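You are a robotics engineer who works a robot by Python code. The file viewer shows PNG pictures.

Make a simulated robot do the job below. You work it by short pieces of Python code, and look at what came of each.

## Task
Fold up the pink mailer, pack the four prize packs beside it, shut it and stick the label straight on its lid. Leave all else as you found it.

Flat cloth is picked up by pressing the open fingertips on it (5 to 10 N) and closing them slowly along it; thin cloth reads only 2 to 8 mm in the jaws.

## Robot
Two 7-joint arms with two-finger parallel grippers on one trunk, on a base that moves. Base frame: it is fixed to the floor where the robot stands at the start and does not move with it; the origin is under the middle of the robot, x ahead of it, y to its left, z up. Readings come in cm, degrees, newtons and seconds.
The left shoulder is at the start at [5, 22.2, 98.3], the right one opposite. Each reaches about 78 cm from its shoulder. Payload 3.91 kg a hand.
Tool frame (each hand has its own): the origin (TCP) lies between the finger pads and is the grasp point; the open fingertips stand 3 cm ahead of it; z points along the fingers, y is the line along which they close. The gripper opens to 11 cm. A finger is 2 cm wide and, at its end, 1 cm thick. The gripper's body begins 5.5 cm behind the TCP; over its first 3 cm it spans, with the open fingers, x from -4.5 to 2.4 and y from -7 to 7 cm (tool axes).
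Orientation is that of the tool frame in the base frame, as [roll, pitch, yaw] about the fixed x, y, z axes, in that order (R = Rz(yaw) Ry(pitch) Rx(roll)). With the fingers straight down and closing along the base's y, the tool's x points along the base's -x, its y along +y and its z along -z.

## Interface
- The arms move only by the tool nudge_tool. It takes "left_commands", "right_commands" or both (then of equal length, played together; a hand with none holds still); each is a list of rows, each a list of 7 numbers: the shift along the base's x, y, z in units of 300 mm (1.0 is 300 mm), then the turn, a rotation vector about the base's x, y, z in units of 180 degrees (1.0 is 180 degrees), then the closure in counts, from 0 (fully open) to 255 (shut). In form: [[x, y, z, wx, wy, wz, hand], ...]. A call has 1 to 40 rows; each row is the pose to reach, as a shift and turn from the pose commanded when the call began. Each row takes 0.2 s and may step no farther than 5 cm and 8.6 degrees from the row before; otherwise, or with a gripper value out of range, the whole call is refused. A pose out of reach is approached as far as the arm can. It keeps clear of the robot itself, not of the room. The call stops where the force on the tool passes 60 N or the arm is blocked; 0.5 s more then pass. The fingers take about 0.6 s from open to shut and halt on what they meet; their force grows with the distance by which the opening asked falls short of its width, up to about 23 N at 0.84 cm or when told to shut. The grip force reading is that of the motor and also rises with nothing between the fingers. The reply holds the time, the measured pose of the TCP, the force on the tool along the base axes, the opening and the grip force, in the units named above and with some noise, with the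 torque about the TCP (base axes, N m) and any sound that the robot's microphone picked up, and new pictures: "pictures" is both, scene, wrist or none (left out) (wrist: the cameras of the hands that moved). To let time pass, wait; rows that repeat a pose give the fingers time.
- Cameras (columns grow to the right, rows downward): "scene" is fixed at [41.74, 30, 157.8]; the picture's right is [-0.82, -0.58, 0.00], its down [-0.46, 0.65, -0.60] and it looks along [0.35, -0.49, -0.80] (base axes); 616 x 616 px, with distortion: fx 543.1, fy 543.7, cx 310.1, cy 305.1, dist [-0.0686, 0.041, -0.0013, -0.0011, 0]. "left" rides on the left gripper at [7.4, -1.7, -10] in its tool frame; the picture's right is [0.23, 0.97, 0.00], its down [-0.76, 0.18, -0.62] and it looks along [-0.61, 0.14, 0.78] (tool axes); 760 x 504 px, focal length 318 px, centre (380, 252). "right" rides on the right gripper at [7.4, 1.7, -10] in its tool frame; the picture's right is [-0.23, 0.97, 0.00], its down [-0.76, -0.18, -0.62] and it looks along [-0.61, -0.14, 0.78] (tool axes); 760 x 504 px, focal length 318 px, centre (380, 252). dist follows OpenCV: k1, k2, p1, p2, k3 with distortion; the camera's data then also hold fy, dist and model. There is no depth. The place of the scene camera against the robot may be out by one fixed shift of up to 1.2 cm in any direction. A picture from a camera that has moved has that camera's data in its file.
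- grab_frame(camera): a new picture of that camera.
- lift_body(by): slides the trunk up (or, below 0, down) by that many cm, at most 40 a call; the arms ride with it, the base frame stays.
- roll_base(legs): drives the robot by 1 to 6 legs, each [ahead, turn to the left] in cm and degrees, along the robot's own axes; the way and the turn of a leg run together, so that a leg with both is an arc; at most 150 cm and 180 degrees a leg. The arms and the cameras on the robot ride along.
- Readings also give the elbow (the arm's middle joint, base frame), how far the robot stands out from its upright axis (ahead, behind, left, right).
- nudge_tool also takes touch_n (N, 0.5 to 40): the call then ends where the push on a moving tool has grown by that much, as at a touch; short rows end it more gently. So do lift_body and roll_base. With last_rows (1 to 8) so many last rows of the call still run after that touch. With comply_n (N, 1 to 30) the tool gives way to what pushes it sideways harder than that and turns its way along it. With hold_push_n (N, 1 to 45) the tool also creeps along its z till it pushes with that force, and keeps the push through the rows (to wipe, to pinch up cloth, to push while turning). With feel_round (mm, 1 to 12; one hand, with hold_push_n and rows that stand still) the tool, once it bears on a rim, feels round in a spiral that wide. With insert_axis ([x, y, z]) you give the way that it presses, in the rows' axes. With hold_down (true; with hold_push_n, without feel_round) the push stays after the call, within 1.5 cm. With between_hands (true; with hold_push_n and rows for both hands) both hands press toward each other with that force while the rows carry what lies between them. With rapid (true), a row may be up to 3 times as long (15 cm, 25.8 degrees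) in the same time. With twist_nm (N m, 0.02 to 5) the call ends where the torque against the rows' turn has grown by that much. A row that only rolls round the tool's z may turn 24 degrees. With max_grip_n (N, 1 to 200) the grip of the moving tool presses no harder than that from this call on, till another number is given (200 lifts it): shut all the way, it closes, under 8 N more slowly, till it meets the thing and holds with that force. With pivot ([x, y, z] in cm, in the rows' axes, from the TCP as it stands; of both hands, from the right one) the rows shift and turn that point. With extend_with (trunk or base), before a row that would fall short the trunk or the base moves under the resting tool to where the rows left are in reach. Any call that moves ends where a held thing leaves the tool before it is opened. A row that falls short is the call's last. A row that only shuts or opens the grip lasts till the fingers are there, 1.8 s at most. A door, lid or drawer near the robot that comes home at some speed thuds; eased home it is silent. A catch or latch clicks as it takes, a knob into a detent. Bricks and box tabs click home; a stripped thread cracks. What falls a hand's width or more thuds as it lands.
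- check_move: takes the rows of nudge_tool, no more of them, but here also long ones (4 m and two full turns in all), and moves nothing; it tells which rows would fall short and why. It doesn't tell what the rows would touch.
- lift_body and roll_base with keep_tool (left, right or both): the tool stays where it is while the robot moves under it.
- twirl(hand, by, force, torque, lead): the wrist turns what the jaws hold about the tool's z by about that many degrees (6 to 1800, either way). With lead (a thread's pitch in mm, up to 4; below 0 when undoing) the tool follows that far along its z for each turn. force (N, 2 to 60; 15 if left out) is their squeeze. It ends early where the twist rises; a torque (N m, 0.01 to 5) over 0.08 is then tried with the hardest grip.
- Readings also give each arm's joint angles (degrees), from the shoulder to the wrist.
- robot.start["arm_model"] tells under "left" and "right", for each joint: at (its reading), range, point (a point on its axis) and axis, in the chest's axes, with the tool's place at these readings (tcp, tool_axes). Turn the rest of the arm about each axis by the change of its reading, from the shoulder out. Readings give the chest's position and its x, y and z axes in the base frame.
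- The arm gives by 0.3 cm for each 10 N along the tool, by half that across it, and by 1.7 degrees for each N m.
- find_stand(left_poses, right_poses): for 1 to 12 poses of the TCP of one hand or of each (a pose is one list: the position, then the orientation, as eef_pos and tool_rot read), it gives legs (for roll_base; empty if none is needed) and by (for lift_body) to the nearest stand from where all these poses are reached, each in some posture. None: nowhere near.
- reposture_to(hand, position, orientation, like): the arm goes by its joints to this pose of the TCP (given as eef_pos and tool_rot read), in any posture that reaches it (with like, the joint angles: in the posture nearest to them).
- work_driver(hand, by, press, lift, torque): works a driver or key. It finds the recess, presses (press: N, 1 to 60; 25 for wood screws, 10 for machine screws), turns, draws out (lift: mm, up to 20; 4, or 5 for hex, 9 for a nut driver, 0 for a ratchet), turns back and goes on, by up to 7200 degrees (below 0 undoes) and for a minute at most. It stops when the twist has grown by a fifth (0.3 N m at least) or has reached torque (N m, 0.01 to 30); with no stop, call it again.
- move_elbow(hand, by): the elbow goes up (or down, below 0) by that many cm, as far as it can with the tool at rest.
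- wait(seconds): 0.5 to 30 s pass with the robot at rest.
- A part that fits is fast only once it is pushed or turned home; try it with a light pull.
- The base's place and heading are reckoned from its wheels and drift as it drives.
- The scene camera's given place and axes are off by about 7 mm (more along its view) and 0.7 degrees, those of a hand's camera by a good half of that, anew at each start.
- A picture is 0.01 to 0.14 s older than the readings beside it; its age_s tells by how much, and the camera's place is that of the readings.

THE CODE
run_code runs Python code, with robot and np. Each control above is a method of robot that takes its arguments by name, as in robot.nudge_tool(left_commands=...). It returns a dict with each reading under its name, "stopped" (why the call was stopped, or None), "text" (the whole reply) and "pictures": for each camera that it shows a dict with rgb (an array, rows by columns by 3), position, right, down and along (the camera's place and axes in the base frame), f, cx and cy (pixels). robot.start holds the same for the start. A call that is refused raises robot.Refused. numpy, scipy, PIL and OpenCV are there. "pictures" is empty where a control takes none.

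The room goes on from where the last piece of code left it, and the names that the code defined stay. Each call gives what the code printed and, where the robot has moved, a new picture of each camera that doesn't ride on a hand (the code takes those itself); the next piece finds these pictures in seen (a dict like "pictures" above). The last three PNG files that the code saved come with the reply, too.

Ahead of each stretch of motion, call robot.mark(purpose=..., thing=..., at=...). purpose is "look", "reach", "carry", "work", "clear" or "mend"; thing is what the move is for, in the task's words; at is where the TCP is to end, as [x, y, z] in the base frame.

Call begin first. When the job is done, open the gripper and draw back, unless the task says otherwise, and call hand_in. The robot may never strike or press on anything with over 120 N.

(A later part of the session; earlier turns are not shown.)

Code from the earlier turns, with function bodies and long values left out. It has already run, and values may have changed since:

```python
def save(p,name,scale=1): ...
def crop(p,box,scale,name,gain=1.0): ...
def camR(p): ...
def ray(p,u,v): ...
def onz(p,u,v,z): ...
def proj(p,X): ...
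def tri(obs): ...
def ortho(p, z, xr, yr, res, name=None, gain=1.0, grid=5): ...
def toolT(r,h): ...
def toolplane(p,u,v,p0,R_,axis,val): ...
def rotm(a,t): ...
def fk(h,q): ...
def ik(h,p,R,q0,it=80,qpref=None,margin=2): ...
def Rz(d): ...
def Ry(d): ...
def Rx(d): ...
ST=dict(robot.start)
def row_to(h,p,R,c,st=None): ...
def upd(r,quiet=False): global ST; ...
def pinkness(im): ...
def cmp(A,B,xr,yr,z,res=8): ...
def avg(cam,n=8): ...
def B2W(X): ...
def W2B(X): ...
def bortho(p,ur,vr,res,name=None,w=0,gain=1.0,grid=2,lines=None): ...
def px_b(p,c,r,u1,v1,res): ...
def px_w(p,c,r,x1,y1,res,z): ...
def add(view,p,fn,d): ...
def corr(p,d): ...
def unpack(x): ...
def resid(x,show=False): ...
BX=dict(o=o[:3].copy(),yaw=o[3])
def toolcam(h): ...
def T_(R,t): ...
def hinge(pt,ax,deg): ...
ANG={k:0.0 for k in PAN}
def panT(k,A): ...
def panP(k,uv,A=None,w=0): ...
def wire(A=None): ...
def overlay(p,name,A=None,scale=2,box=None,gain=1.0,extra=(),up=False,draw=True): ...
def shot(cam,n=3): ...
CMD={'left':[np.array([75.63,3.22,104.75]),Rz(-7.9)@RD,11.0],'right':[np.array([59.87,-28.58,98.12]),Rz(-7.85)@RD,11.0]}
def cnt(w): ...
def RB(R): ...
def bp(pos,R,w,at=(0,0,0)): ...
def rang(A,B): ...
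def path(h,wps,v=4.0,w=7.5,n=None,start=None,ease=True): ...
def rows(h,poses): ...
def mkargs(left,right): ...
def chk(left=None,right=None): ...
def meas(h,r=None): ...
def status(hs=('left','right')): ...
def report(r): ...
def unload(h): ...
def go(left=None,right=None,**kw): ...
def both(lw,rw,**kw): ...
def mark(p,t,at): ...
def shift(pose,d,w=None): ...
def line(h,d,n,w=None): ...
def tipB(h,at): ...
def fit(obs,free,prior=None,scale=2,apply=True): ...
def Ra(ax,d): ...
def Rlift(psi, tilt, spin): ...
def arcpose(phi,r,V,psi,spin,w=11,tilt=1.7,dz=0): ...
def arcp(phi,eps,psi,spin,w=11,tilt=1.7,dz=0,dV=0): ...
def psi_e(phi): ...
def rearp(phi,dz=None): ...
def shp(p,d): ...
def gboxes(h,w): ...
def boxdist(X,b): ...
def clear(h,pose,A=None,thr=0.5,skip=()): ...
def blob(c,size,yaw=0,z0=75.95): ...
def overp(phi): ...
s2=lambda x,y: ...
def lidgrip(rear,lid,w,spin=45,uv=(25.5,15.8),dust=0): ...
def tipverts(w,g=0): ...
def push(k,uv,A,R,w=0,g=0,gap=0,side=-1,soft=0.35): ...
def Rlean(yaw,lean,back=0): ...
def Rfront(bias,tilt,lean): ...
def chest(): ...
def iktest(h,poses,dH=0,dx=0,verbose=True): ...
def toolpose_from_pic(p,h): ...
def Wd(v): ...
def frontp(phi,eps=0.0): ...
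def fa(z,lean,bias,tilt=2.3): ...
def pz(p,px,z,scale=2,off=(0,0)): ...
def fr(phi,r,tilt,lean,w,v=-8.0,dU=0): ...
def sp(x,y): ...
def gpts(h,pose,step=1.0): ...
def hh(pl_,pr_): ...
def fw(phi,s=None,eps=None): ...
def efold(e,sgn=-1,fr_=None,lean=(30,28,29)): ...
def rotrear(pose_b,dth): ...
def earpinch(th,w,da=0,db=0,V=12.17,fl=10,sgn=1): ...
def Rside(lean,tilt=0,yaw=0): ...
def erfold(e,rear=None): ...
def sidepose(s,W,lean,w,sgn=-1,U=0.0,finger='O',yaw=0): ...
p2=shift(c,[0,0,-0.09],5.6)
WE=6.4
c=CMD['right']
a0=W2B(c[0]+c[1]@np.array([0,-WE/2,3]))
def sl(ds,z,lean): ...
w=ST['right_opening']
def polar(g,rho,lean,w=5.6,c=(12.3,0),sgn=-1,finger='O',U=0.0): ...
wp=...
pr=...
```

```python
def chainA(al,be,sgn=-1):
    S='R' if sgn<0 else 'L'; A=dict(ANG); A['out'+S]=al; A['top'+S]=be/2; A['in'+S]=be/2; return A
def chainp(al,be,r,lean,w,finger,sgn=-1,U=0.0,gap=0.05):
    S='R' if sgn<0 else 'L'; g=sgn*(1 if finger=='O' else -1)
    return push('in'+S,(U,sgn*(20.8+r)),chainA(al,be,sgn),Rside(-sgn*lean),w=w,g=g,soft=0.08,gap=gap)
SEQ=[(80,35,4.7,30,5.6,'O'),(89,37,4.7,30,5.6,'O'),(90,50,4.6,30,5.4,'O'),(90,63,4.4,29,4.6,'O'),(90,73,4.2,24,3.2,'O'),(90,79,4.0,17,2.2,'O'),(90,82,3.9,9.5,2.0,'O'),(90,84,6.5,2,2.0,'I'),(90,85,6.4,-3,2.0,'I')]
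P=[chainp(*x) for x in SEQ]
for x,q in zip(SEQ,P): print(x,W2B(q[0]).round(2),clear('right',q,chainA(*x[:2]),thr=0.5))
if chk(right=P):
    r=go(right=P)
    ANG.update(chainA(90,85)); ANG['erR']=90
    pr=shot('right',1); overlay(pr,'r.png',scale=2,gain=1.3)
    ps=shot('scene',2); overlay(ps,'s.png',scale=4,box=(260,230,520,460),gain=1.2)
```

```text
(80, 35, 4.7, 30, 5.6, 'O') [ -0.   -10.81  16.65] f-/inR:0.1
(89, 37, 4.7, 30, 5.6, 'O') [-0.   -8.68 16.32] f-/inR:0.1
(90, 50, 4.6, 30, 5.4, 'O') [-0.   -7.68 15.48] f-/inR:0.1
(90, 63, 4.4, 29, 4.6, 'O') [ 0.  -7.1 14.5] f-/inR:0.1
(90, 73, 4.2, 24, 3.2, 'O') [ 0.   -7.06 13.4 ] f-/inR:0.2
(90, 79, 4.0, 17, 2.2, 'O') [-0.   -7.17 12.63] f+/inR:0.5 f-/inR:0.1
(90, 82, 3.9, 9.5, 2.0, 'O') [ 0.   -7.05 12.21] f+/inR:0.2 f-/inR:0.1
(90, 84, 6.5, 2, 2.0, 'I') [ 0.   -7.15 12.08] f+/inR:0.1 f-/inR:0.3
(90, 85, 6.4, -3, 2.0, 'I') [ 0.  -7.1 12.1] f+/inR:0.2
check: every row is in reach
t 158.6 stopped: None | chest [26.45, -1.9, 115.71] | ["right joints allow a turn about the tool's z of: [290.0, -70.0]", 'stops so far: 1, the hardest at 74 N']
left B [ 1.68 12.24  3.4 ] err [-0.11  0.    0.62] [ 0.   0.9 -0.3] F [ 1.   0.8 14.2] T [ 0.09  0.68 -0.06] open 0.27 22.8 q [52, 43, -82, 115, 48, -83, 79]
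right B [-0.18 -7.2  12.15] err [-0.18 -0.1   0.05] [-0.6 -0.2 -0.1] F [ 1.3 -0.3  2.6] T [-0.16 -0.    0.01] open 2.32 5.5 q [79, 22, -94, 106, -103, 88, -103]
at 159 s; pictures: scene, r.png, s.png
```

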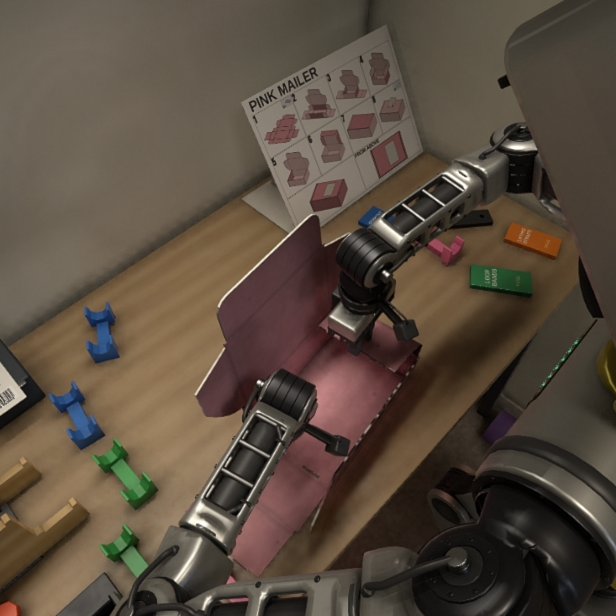

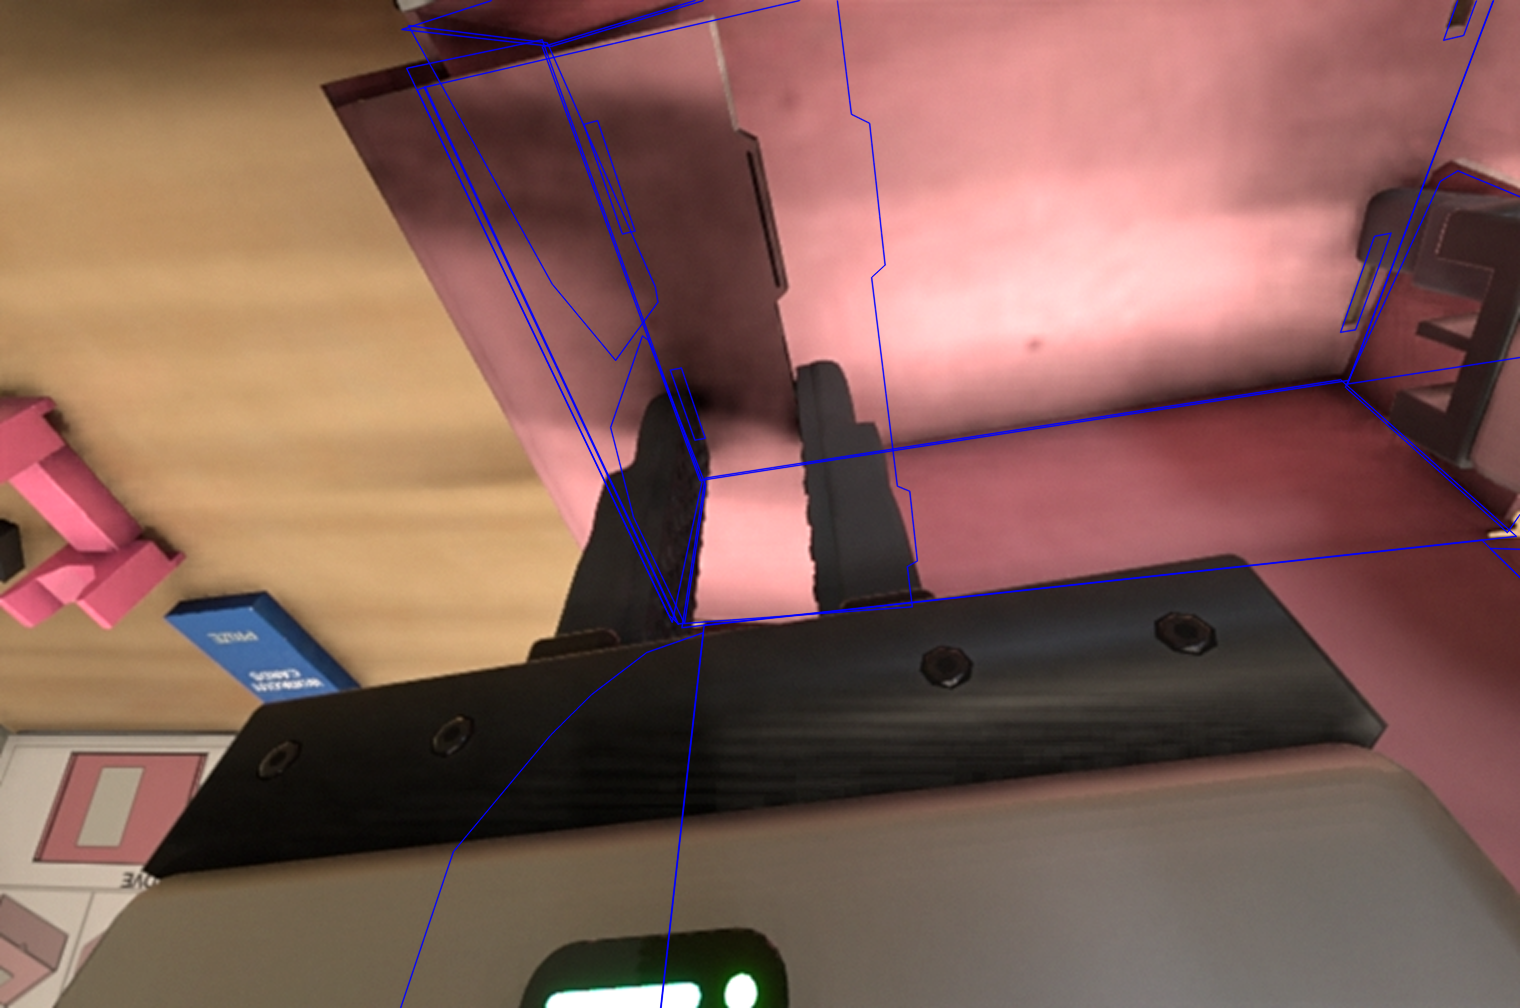

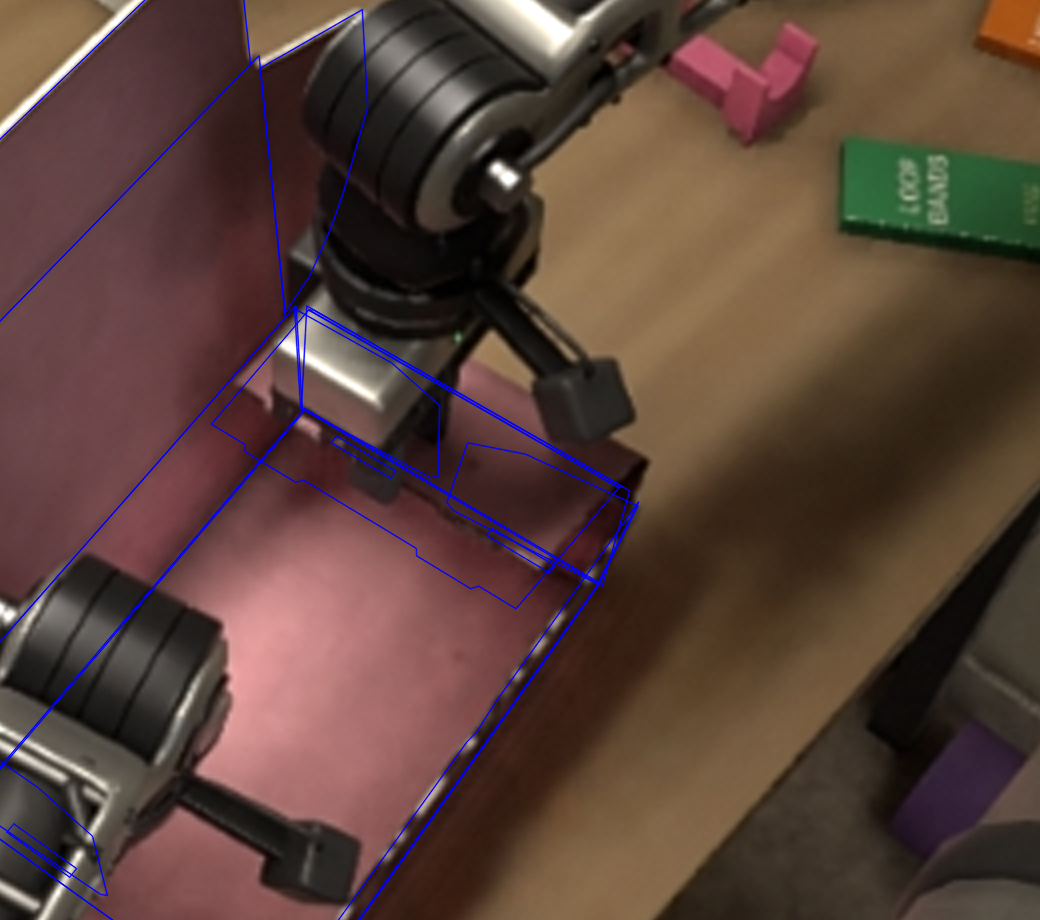

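```python
ANG.update(chainA(76,95))
pr=shot('right',3)
obs=[(pr,'outR',(-8,-20.17),(324,86)),(pr,'inR',(-7.3,-28.41),(716,18)),(pr,'inR',(-2.7,-28.41),(778,299)),(pr,'inR',(-5.6,-28.41),(738,129)),(pr,'base',(-2.7,11.9),(1469,27)),(pr,'base',(5.6,11.45),(1340,325)),(pr,'outR',(-8,-12.3),(541,44))]
fit(obs,['outR','topR','inR','u','v'],prior={'u':0.2,'v':0.2,'topR':10,'inR':10})
overlay(pr,'r.png',scale=3,gain=1.6,box=(120,0,560,340))
w=ST['right_opening']; print('O',tipB('right',(0,-w/2,3)).round(2),'I',tipB('right',(0,w/2,3)).round(2))
print('tip',panP('inR',(0,-28.41)).round(2),'c3',panP('inR',(0,-20.8)).round(2),'c2',panP('topR',(0,-20.17)).round(2))
```

```text
fit {'outR': 76.51, 'topR': 52.07, 'inR': 43.29, 'u': -0.1, 'v': -0.02} res [0.9, 0.3, -0.4, 0.7, -0.9, -1.5, 1.6, 4.4, -1.2, -1.6, 1.2, -0.5, -0.8, -4.2]
O [-0.08 -8.53  9.23] I [-0.07 -6.21  9.08]
tip [[ 0.   -6.2   9.12]] c3 [[  0.   -13.74   8.05]] c2 [[  0.   -14.1    7.57]]
at 159 s; pictures: r.png
```

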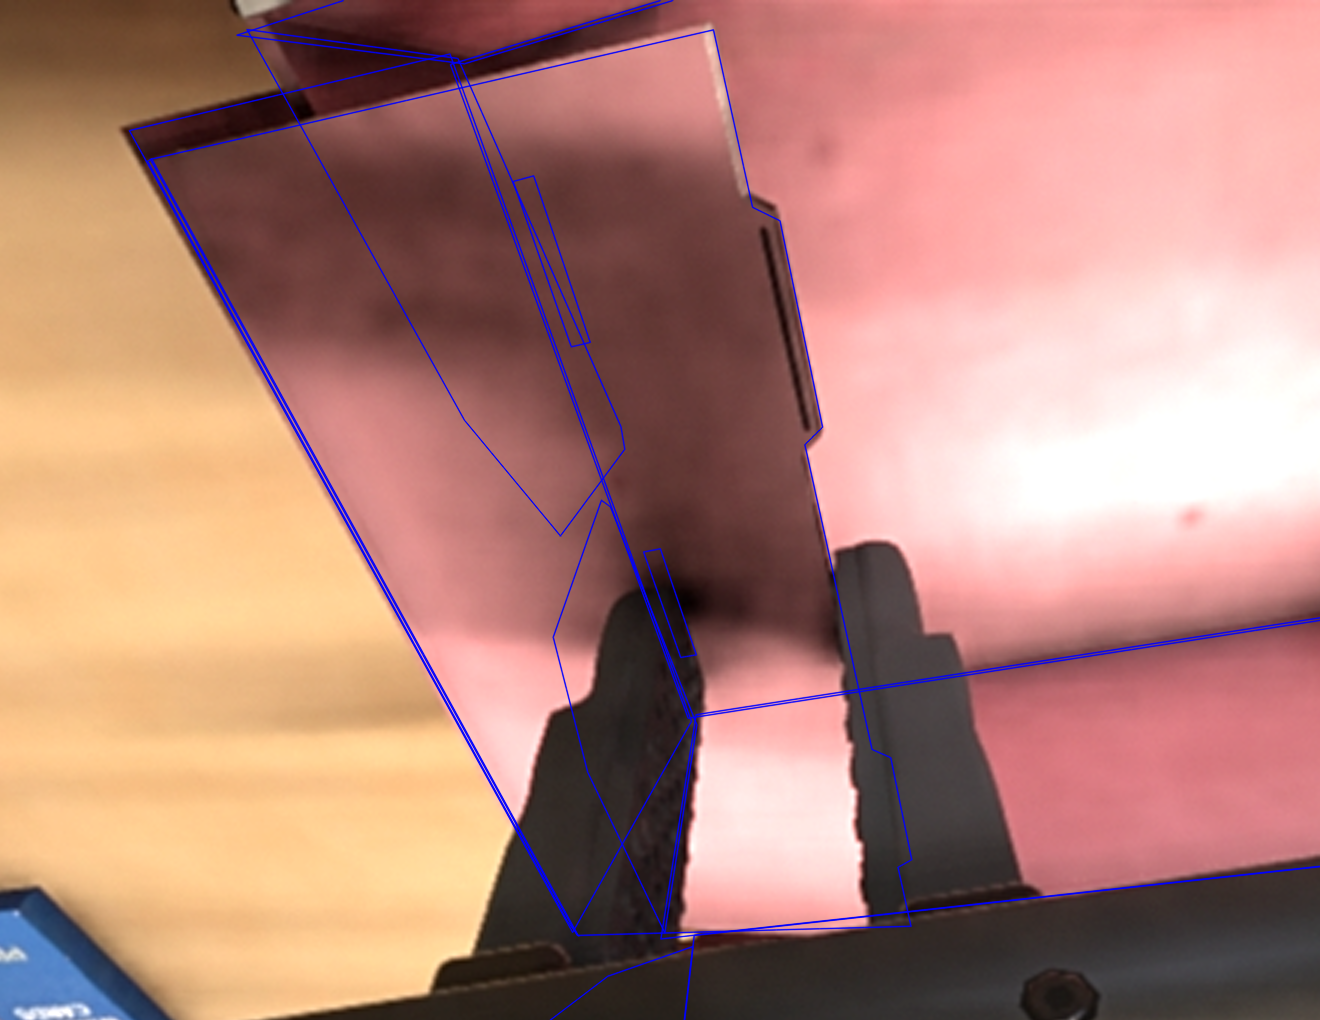

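```python
c=CMD['right']; o=W2B(c[0]+c[1]@np.array([0,-1.16,3])); print(o); sO,wO=-o[1],o[2]
P=[sidepose(sO,wO-0.1,4,2.8),sidepose(sO,wO-0.3,11,2.8),sidepose(sO,wO-0.3,15,2.3),sidepose(sO,wO-0.3,15,1.0),sidepose(sO,wO-0.3,12,0.3),
   sidepose(sO-0.3,wO-0.25,5,0.5,finger='I'),sidepose(sO-0.3,wO-0.25,0,2.2,finger='I'),sidepose(sO-0.3,wO-0.25,-1,4.4,finger='I'),sidepose(sO-0.3,wO-0.25,0,6.6,finger='I'),sidepose(sO-0.3,wO-0.25,1,8.3,finger='I'),sidepose(sO-0.3,wO-0.25,3,8.6,finger='I')]
if chk(right=P):
    r=go(right=P,max_grip_n=200)
    pr=shot('right',2); overlay(pr,'r.png',scale=3,gain=1.5,box=(120,0,560,340))
    w=ST['right_opening']; print('O',tipB('right',(0,-w/2,3)).round(2),'I',tipB('right',(0,w/2,3)).round(2))
```

```text
[ 0.09509266 -8.39549465  9.16528364]
check: every row is in reach
t 161.2 stopped: None | chest [26.46, -1.9, 115.7] | ["right joints allow a turn about the tool's z of: [300.0, -60.0]", 'stops so far: 1, the hardest at 74 N']
left B [ 1.76 12.26  3.4 ] err [-0.12  0.    0.62] [ 0.   0.9 -0.3] F [ 1.   2.2 12.7] T [ 0.06  0.68 -0.02] open 0.27 22.3 q [52, 43, -82, 115, 48, -83, 79]
right B [ -0.03 -12.63  11.67] err [-0.02 -0.06  0.01] [ 0.2 -0.3  0.3] F [ 0.5 -0.2  1.6] T [0.08 0.02 0.01] open 8.56 0.3 q [76, 36, -92, 111, -103, 82, -113]
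O [ 1.000e-02 -1.673e+01  8.440e+00] I [-0.03 -8.19  8.91]
at 161 s; pictures: scene, r.png
```

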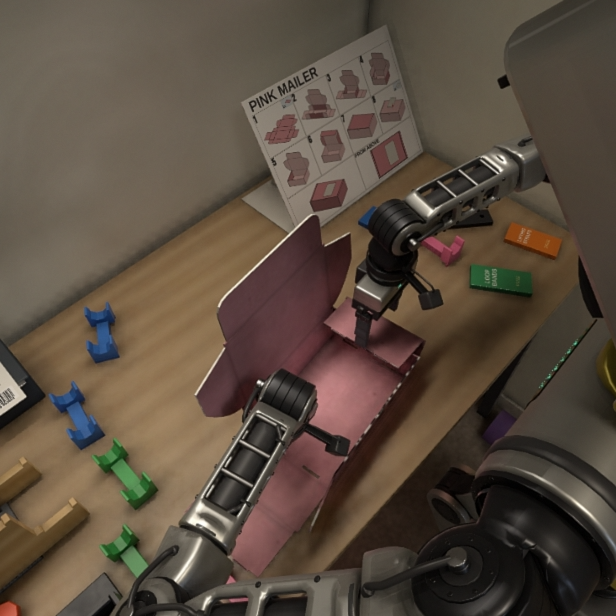

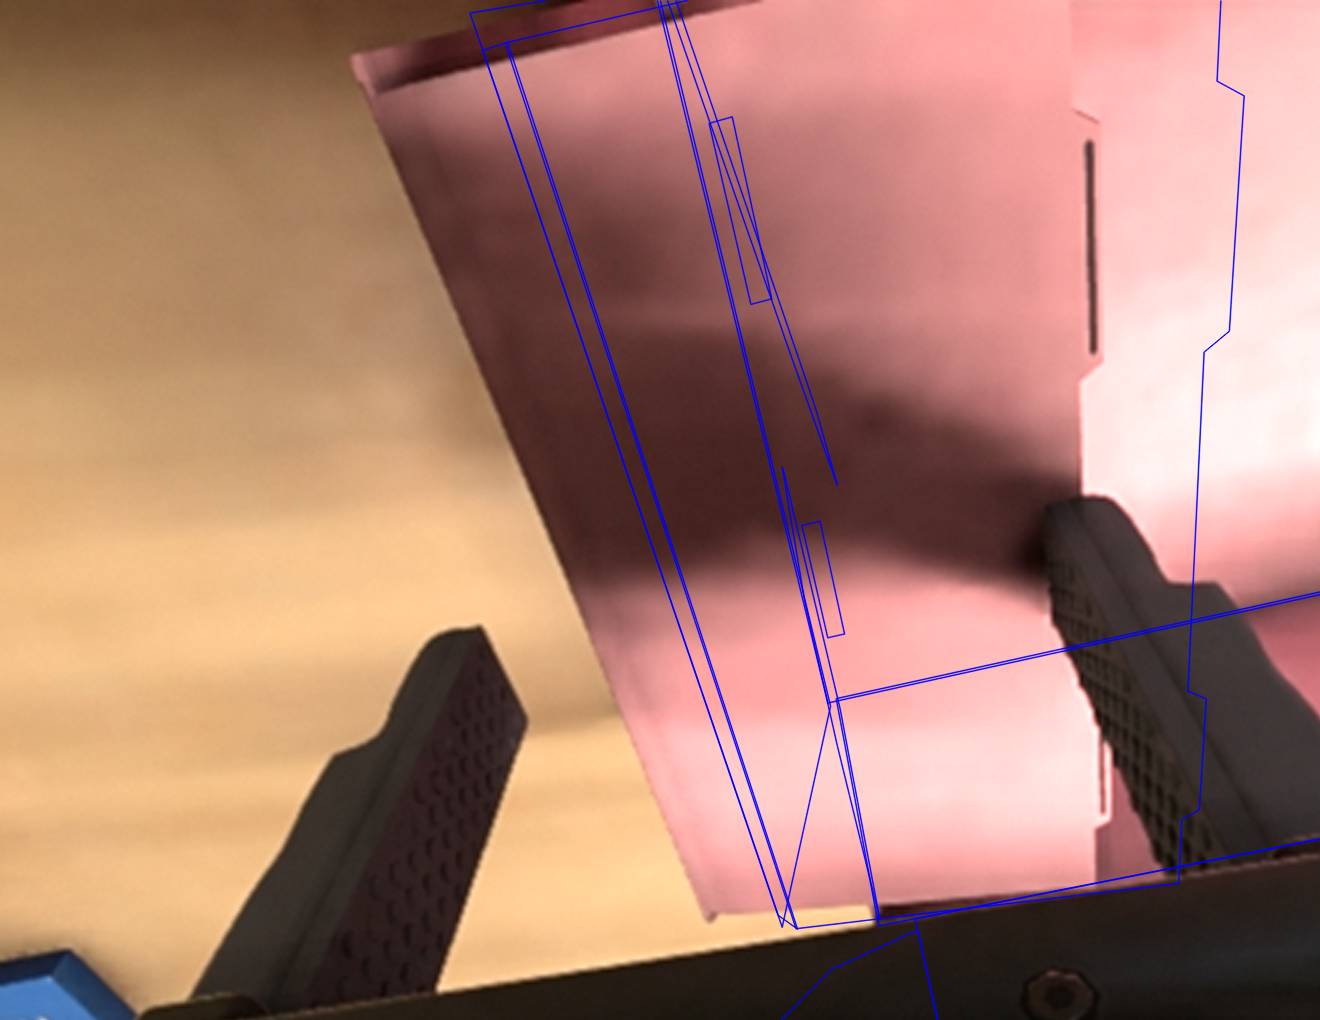

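```python
def foldp(psi,r,lean,sO=12.5,sgn=-1,U=0.0):
    "inner pad's tip on the inner wall at angle psi from upright, outer pad's tip on the outer wall"
    a=np.radians(psi); sI=11.67-r*np.sin(a)+0.17*np.cos(a); WI=7.72+r*np.cos(a)+0.17*np.sin(a)
    return sidepose(sI,WI,lean,max(0,(sO-sI)/np.cos(np.radians(lean))),sgn,U=U,finger='I')
P=[sidepose(8.2,8.88,10,8.56,finger='I'),sidepose(8.25,8.85,17,8.2,finger='I'),sidepose(8.45,8.85,22,7.2,finger='I'),sidepose(8.4,8.85,24,6.1,finger='I'),sidepose(7.9,8.75,23,5.4,finger='I'),
   foldp(84,4.4,19),foldp(93,4.7,14),foldp(104,4.9,9),foldp(114,5.1,6),foldp(120,5.2,5)]
for q in P: print(W2B(q[0]+q[1]@np.array([0,-q[2]/2,3])).round(2),W2B(q[0]+q[1]@np.array([0,q[2]/2,3])).round(2),round(q[2],2))
if chk(right=P):
    r=go(right=P)
    ANG.update(chainA(90,120))
    pr=shot('right',2); overlay(pr,'r.png',scale=3,gain=1.5,box=(120,0,560,340))
    ps=shot('scene',2); overlay(ps,'s.png',scale=4,box=(260,230,520,460),gain=1.2)
    w=ST['right_opening']; print('O',tipB('right',(0,-w/2,3)).round(2),'I',tipB('right',(0,w/2,3)).round(2))
```

```text
[  0.   -16.63   7.39] [-0.   -8.2   8.88] 8.56
[ -0.   -16.09   6.45] [ 0.   -8.25  8.85] 8.2
[ -0.   -15.13   6.15] [-0.   -8.45  8.85] 7.2
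[ -0.   -13.97   6.37] [-0.   -8.4   8.85] 6.1
[  0.   -12.87   6.64] [ 0.   -7.9   8.75] 5.4
[ -0.   -12.5    6.56] [-0.   -7.31  8.35] 5.49
[  0.   -12.5    6.26] [-0.   -6.97  7.64] 5.7
[  0.   -12.5    5.81] [ 0.   -6.87  6.7 ] 5.7
[  0.   -12.5    5.22] [ 0.   -6.94  5.8 ] 5.59
[  0.   -12.5    4.79] [-0.   -7.08  5.27] 5.44
check: every row is in reach
t 163.7 stopped: stopped in row 10 (right hand): the force on the tool passed its limit at 63 N (the readings are from after the stop); the commanded pose is now the measured one | chest [26.48, -1.79, 115.82] | ["right joints allow a turn about the tool's z of: [300.0, -60.0]", 'stops so far: 2, the hardest at 74 N', 'stopped in row 10 (right hand): the force on the tool passed its limit at 63 N (the readings are from after the stop); the commanded pose is now the measured one']
left B [ 2.02 12.19  3.31] err [ 0.14 -0.07  0.53] [ 0.   1.  -0.3] F [-1.2  1.8  5.4] T [-0.06  0.08  0.01] open 0.27 23.0 q [52, 43, -82, 115, 48, -84, 79]
right B [  0.2  -10.04  10.92] err [0. 0. 0.] [0. 0. 0.] F [0.3 0.4 0.8] T [ 0.05 -0.04 -0.01] open 5.77 0.1 q [76, 32, -92, 109, -103, 81, -110]
O [  0.19 -12.71   7.73] I [ 0.21 -6.95  8.13]
at 164 s; hardest force stop 63 N; pictures: scene, r.png, s.png
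```

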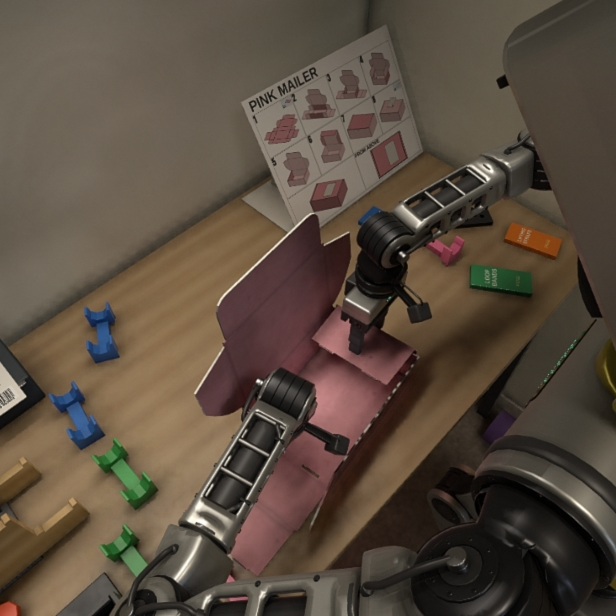

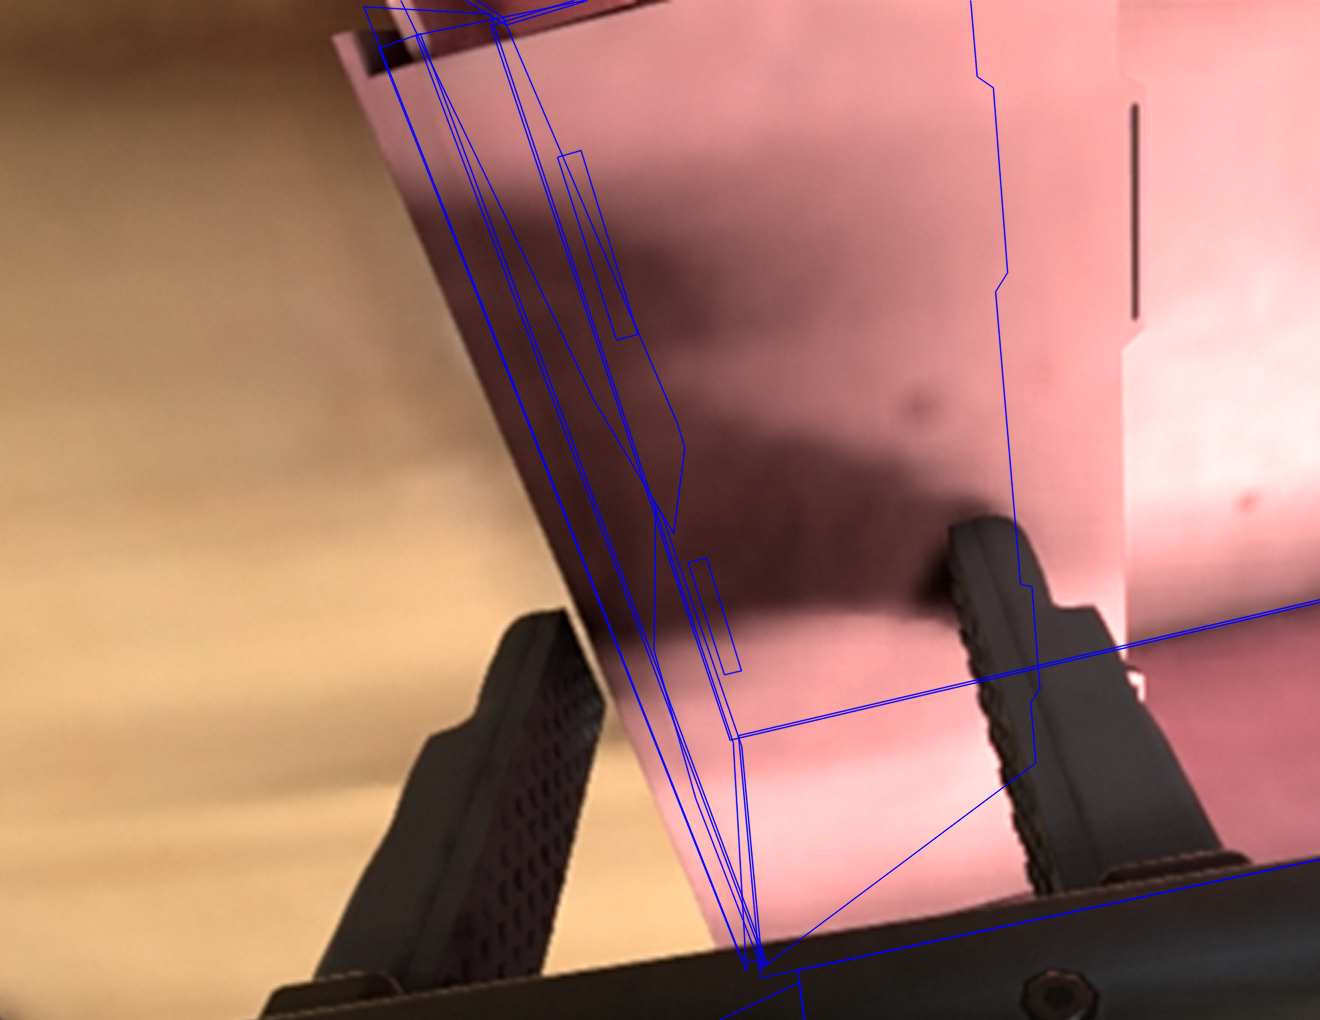

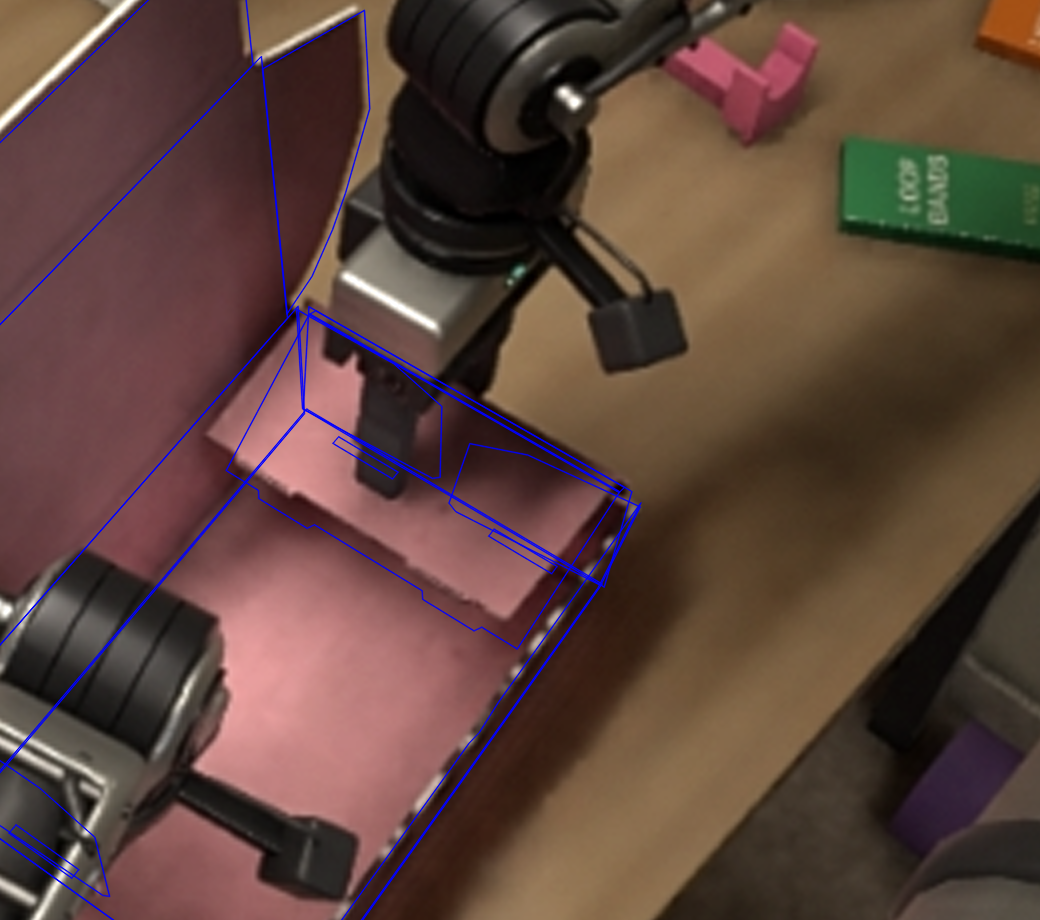

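```python
ps=shot('scene',8); pr=shot('right',3)
ANG.update(outR=88,topR=50,inR=42)
overlay(ps,'s.png',scale=9,box=(300,280,440,420),gain=1.5,draw=False)
overlay(ps,'s2.png',scale=9,box=(300,280,440,420),gain=1.5)
overlay(pr,'r.png',scale=6,gain=1.3,box=(200,0,420,150))
status()
```

```text
left B [ 2.02 12.19  3.31] err [ 0.14 -0.07  0.53] [ 0.   1.  -0.3] F [-1.2  1.8  5.4] T [-0.06  0.08  0.01] open 0.27 23.0 q [52, 43, -82, 115, 48, -84, 79]
right B [  0.2  -10.04  10.92] err [0. 0. 0.] [0. 0. 0.] F [0.3 0.4 0.8] T [ 0.05 -0.04 -0.01] open 5.77 0.1 q [76, 32, -92, 109, -103, 81, -110]
at 164 s; pictures: s.png, s2.png, r.png
```

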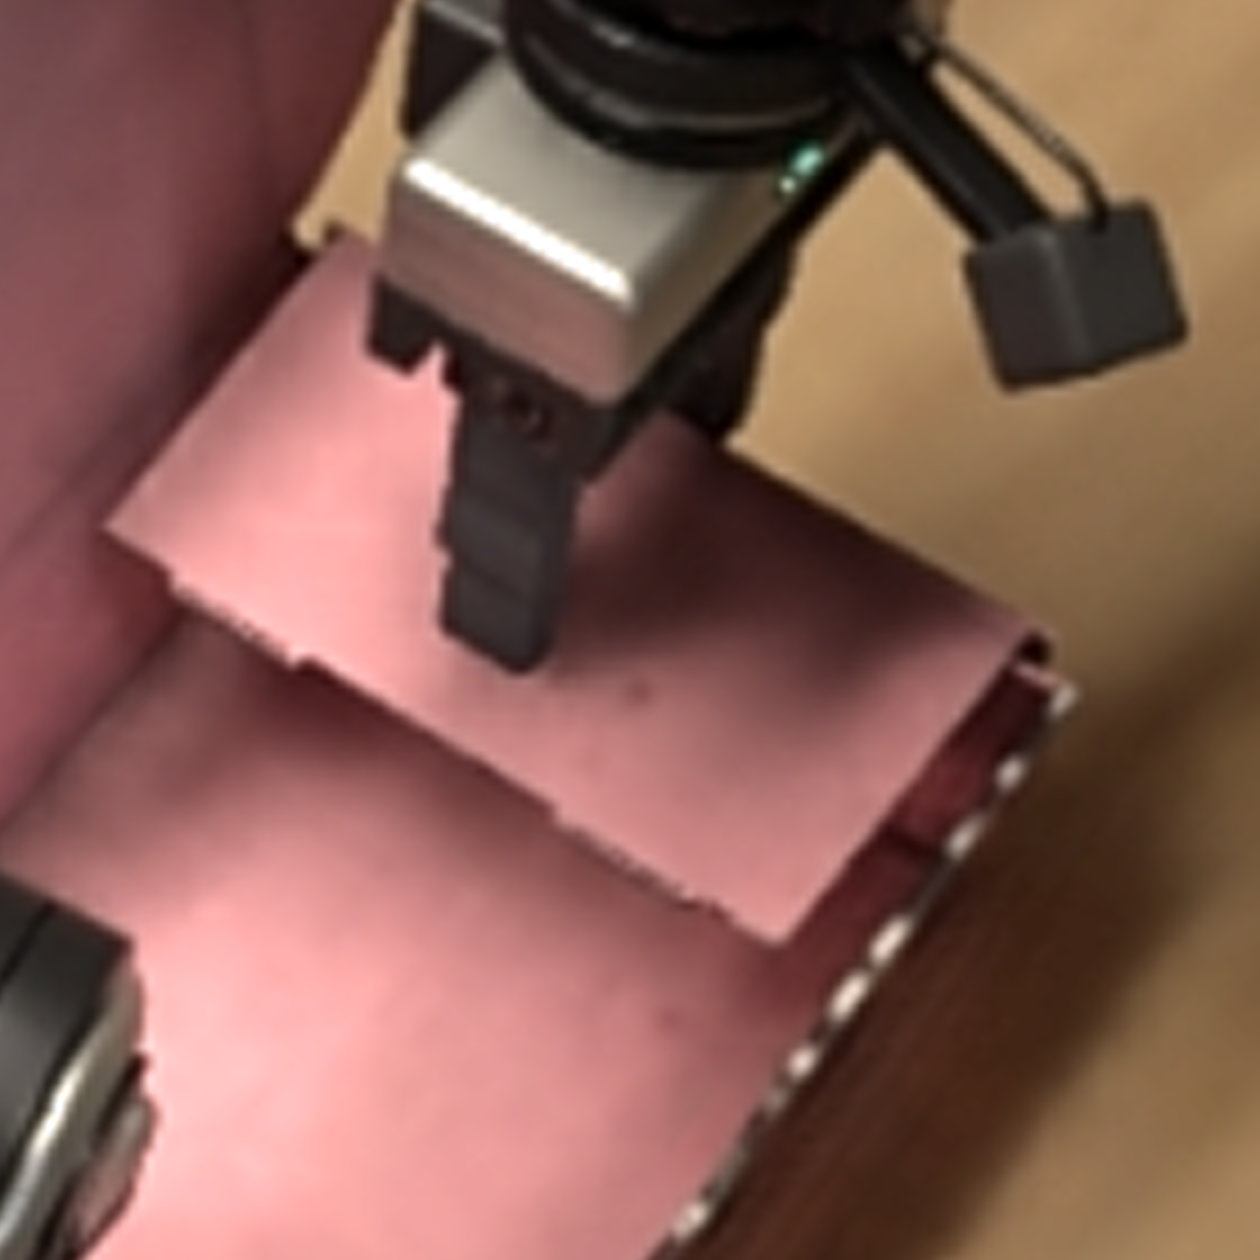

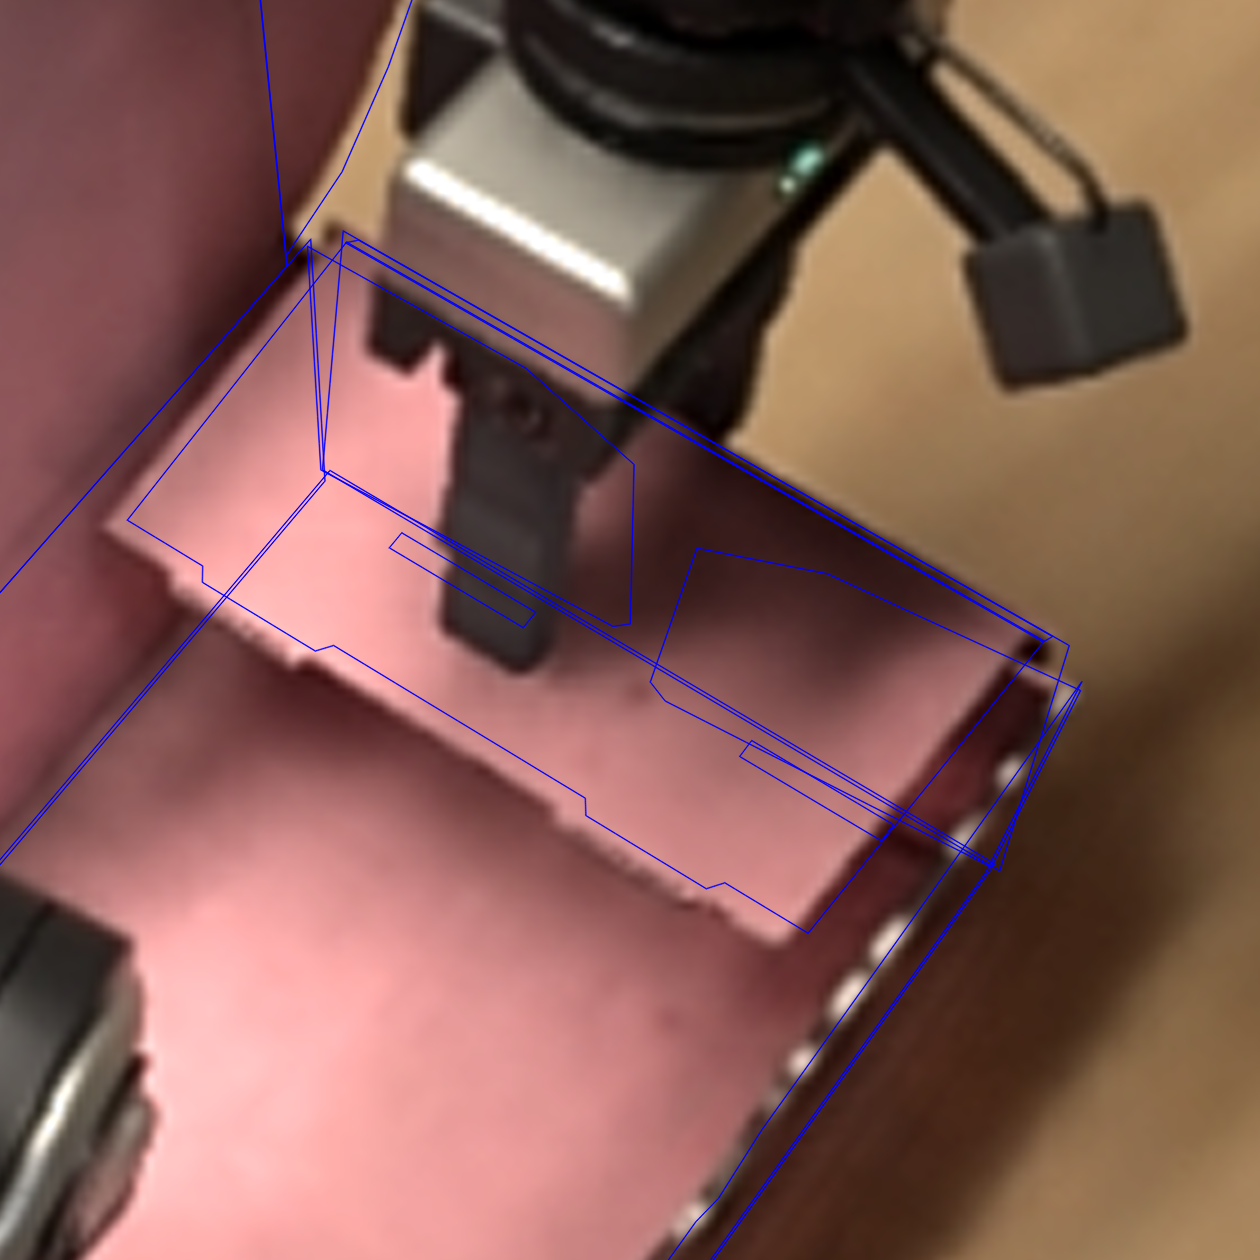

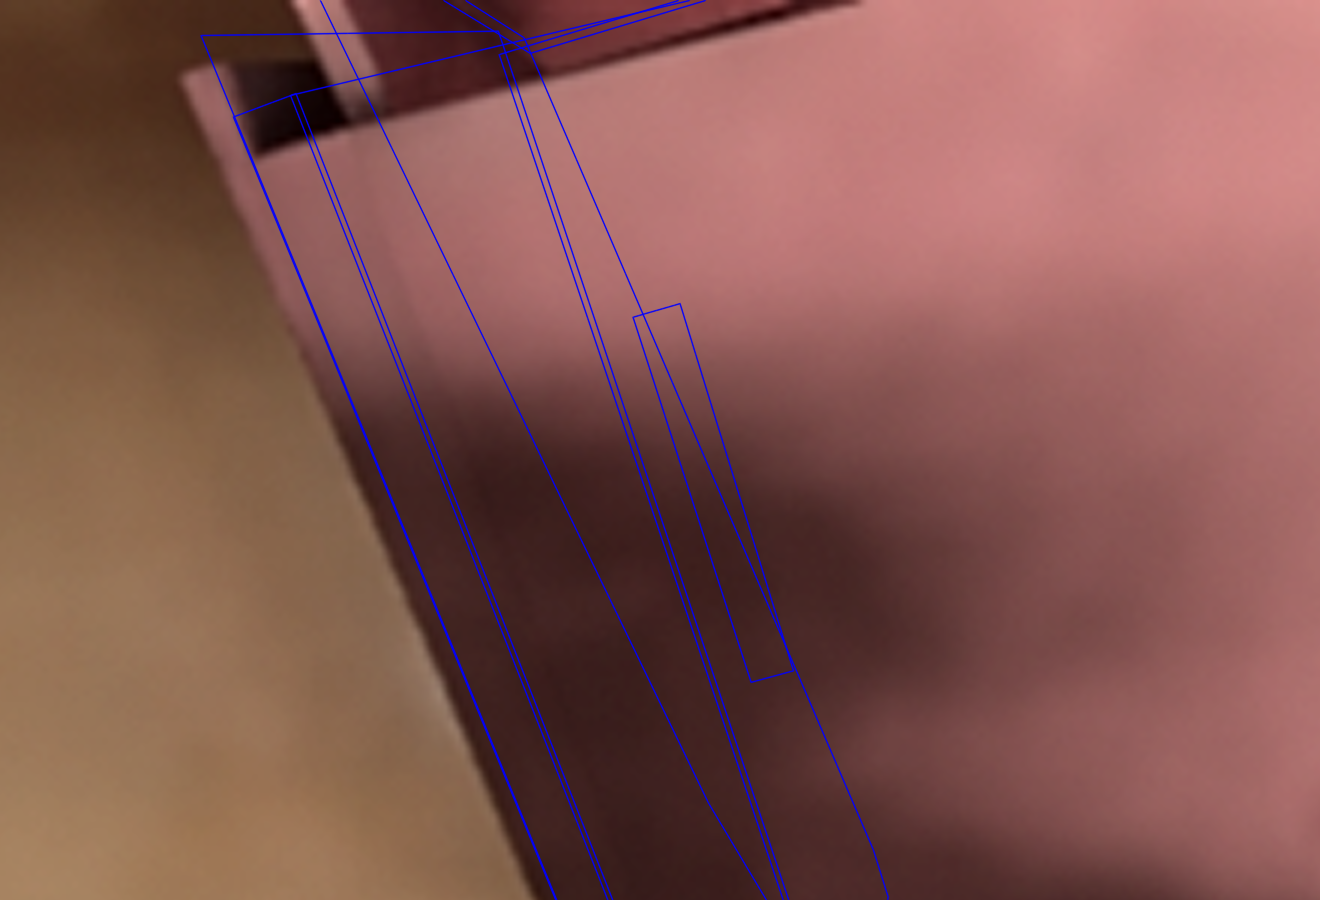

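```python
pl=shot('left',3)
def z9(x,y): return (x+300*9,y+280*9)
def z6(x,y): return (x+200*6,y)
obs=[(ps,'inR',(7.3,-28.41),z9(104,525),9),(ps,'inR',(-7.3,-28.41),z9(778,947),9),(ps,'inR',(2.9,-28.7),z9(295,669),9),(ps,'inR',(-2.9,-28.7),z9(557,825),9),
     (pr,'outR',(-8,-20.17),z6(208,70),6),(pr,'topR',(-7.65,-20.8),z6(352,125),6),(pr,'inR',(-2.7,-28.41),(1123+360,348),3),(pr,'inR',(2.7,-28.41),(1129+360,668),3)]
fit(obs,['u','v','yaw','outR','topR','inR'],prior={'yaw':0.5,'topR':15,'inR':15},apply=False)
overlay(pl,'l.png',scale=2,gain=1.3); overlay(pr,'r.png',scale=2,gain=1.2)
print(r['text'])
```

```text
fit {'u': 0.16, 'v': -0.66, 'yaw': 0.07, 'outR': 93.06, 'topR': 69.86, 'inR': 18.95} res [1.1, 1.3, 1.5, 0.1, 0.7, -0.2, 1.5, 0.7, 2.5, 0.6, -0.6, -0.3, 0.1, -0.8, -0.9, 2.1]
t: 163.7
left_eef_pos: [65.32, 7.8, 79.39]
left_tool_rot: [180.0, 9.0, 179.2]
left_wrist_force: [-1.2, 1.8, 5.4]
left_ft_torque: [-0.06, 0.08, 0.01]
left_opening: 0.27
left_gripper_force: 23.0
left_joint angles: [51.9, 42.6, -81.6, 114.6, 48.5, -83.5, 79.2]
left_elbow: [55.5, 35.34, 101.57]
right_eef_pos: [63.43, -14.42, 87.0]
right_tool_rot: [176.0, -0.1, 179.7]
right_wrist_force: [0.3, 0.4, 0.8]
right_ft_torque: [0.05, -0.04, -0.01]
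right_opening: 5.77
right_gripper_force: 0.1
right_joint angles: [75.7, 32.0, -92.4, 108.6, -103.3, 80.8, -110.1]
right_elbow: [51.75, -41.71, 109.41]
right joints allow a turn about the tool's z of: [300.0, -60.0]
trunk travel left (down, up): [-40.1, 8.1]
robot x, y, heading: [26.32, -1.89, -7.8]
stands out: [43.0, 29.3, 47.1, 42.0]
chest position: [26.48, -1.79, 115.82]
chest axes: [[0.9907, -0.1363, 0.0008], [0.1363, 0.9907, 0.0], [-0.0008, 0.0001, 1.0]]
stops so far: 2, the hardest at 74 N
stopped in row 10 (right hand): the force on the tool passed its limit at 63 N (the readings are from after the stop); the commanded pose is now the measured one
at 164 s; pictures: l.png, r.png
```

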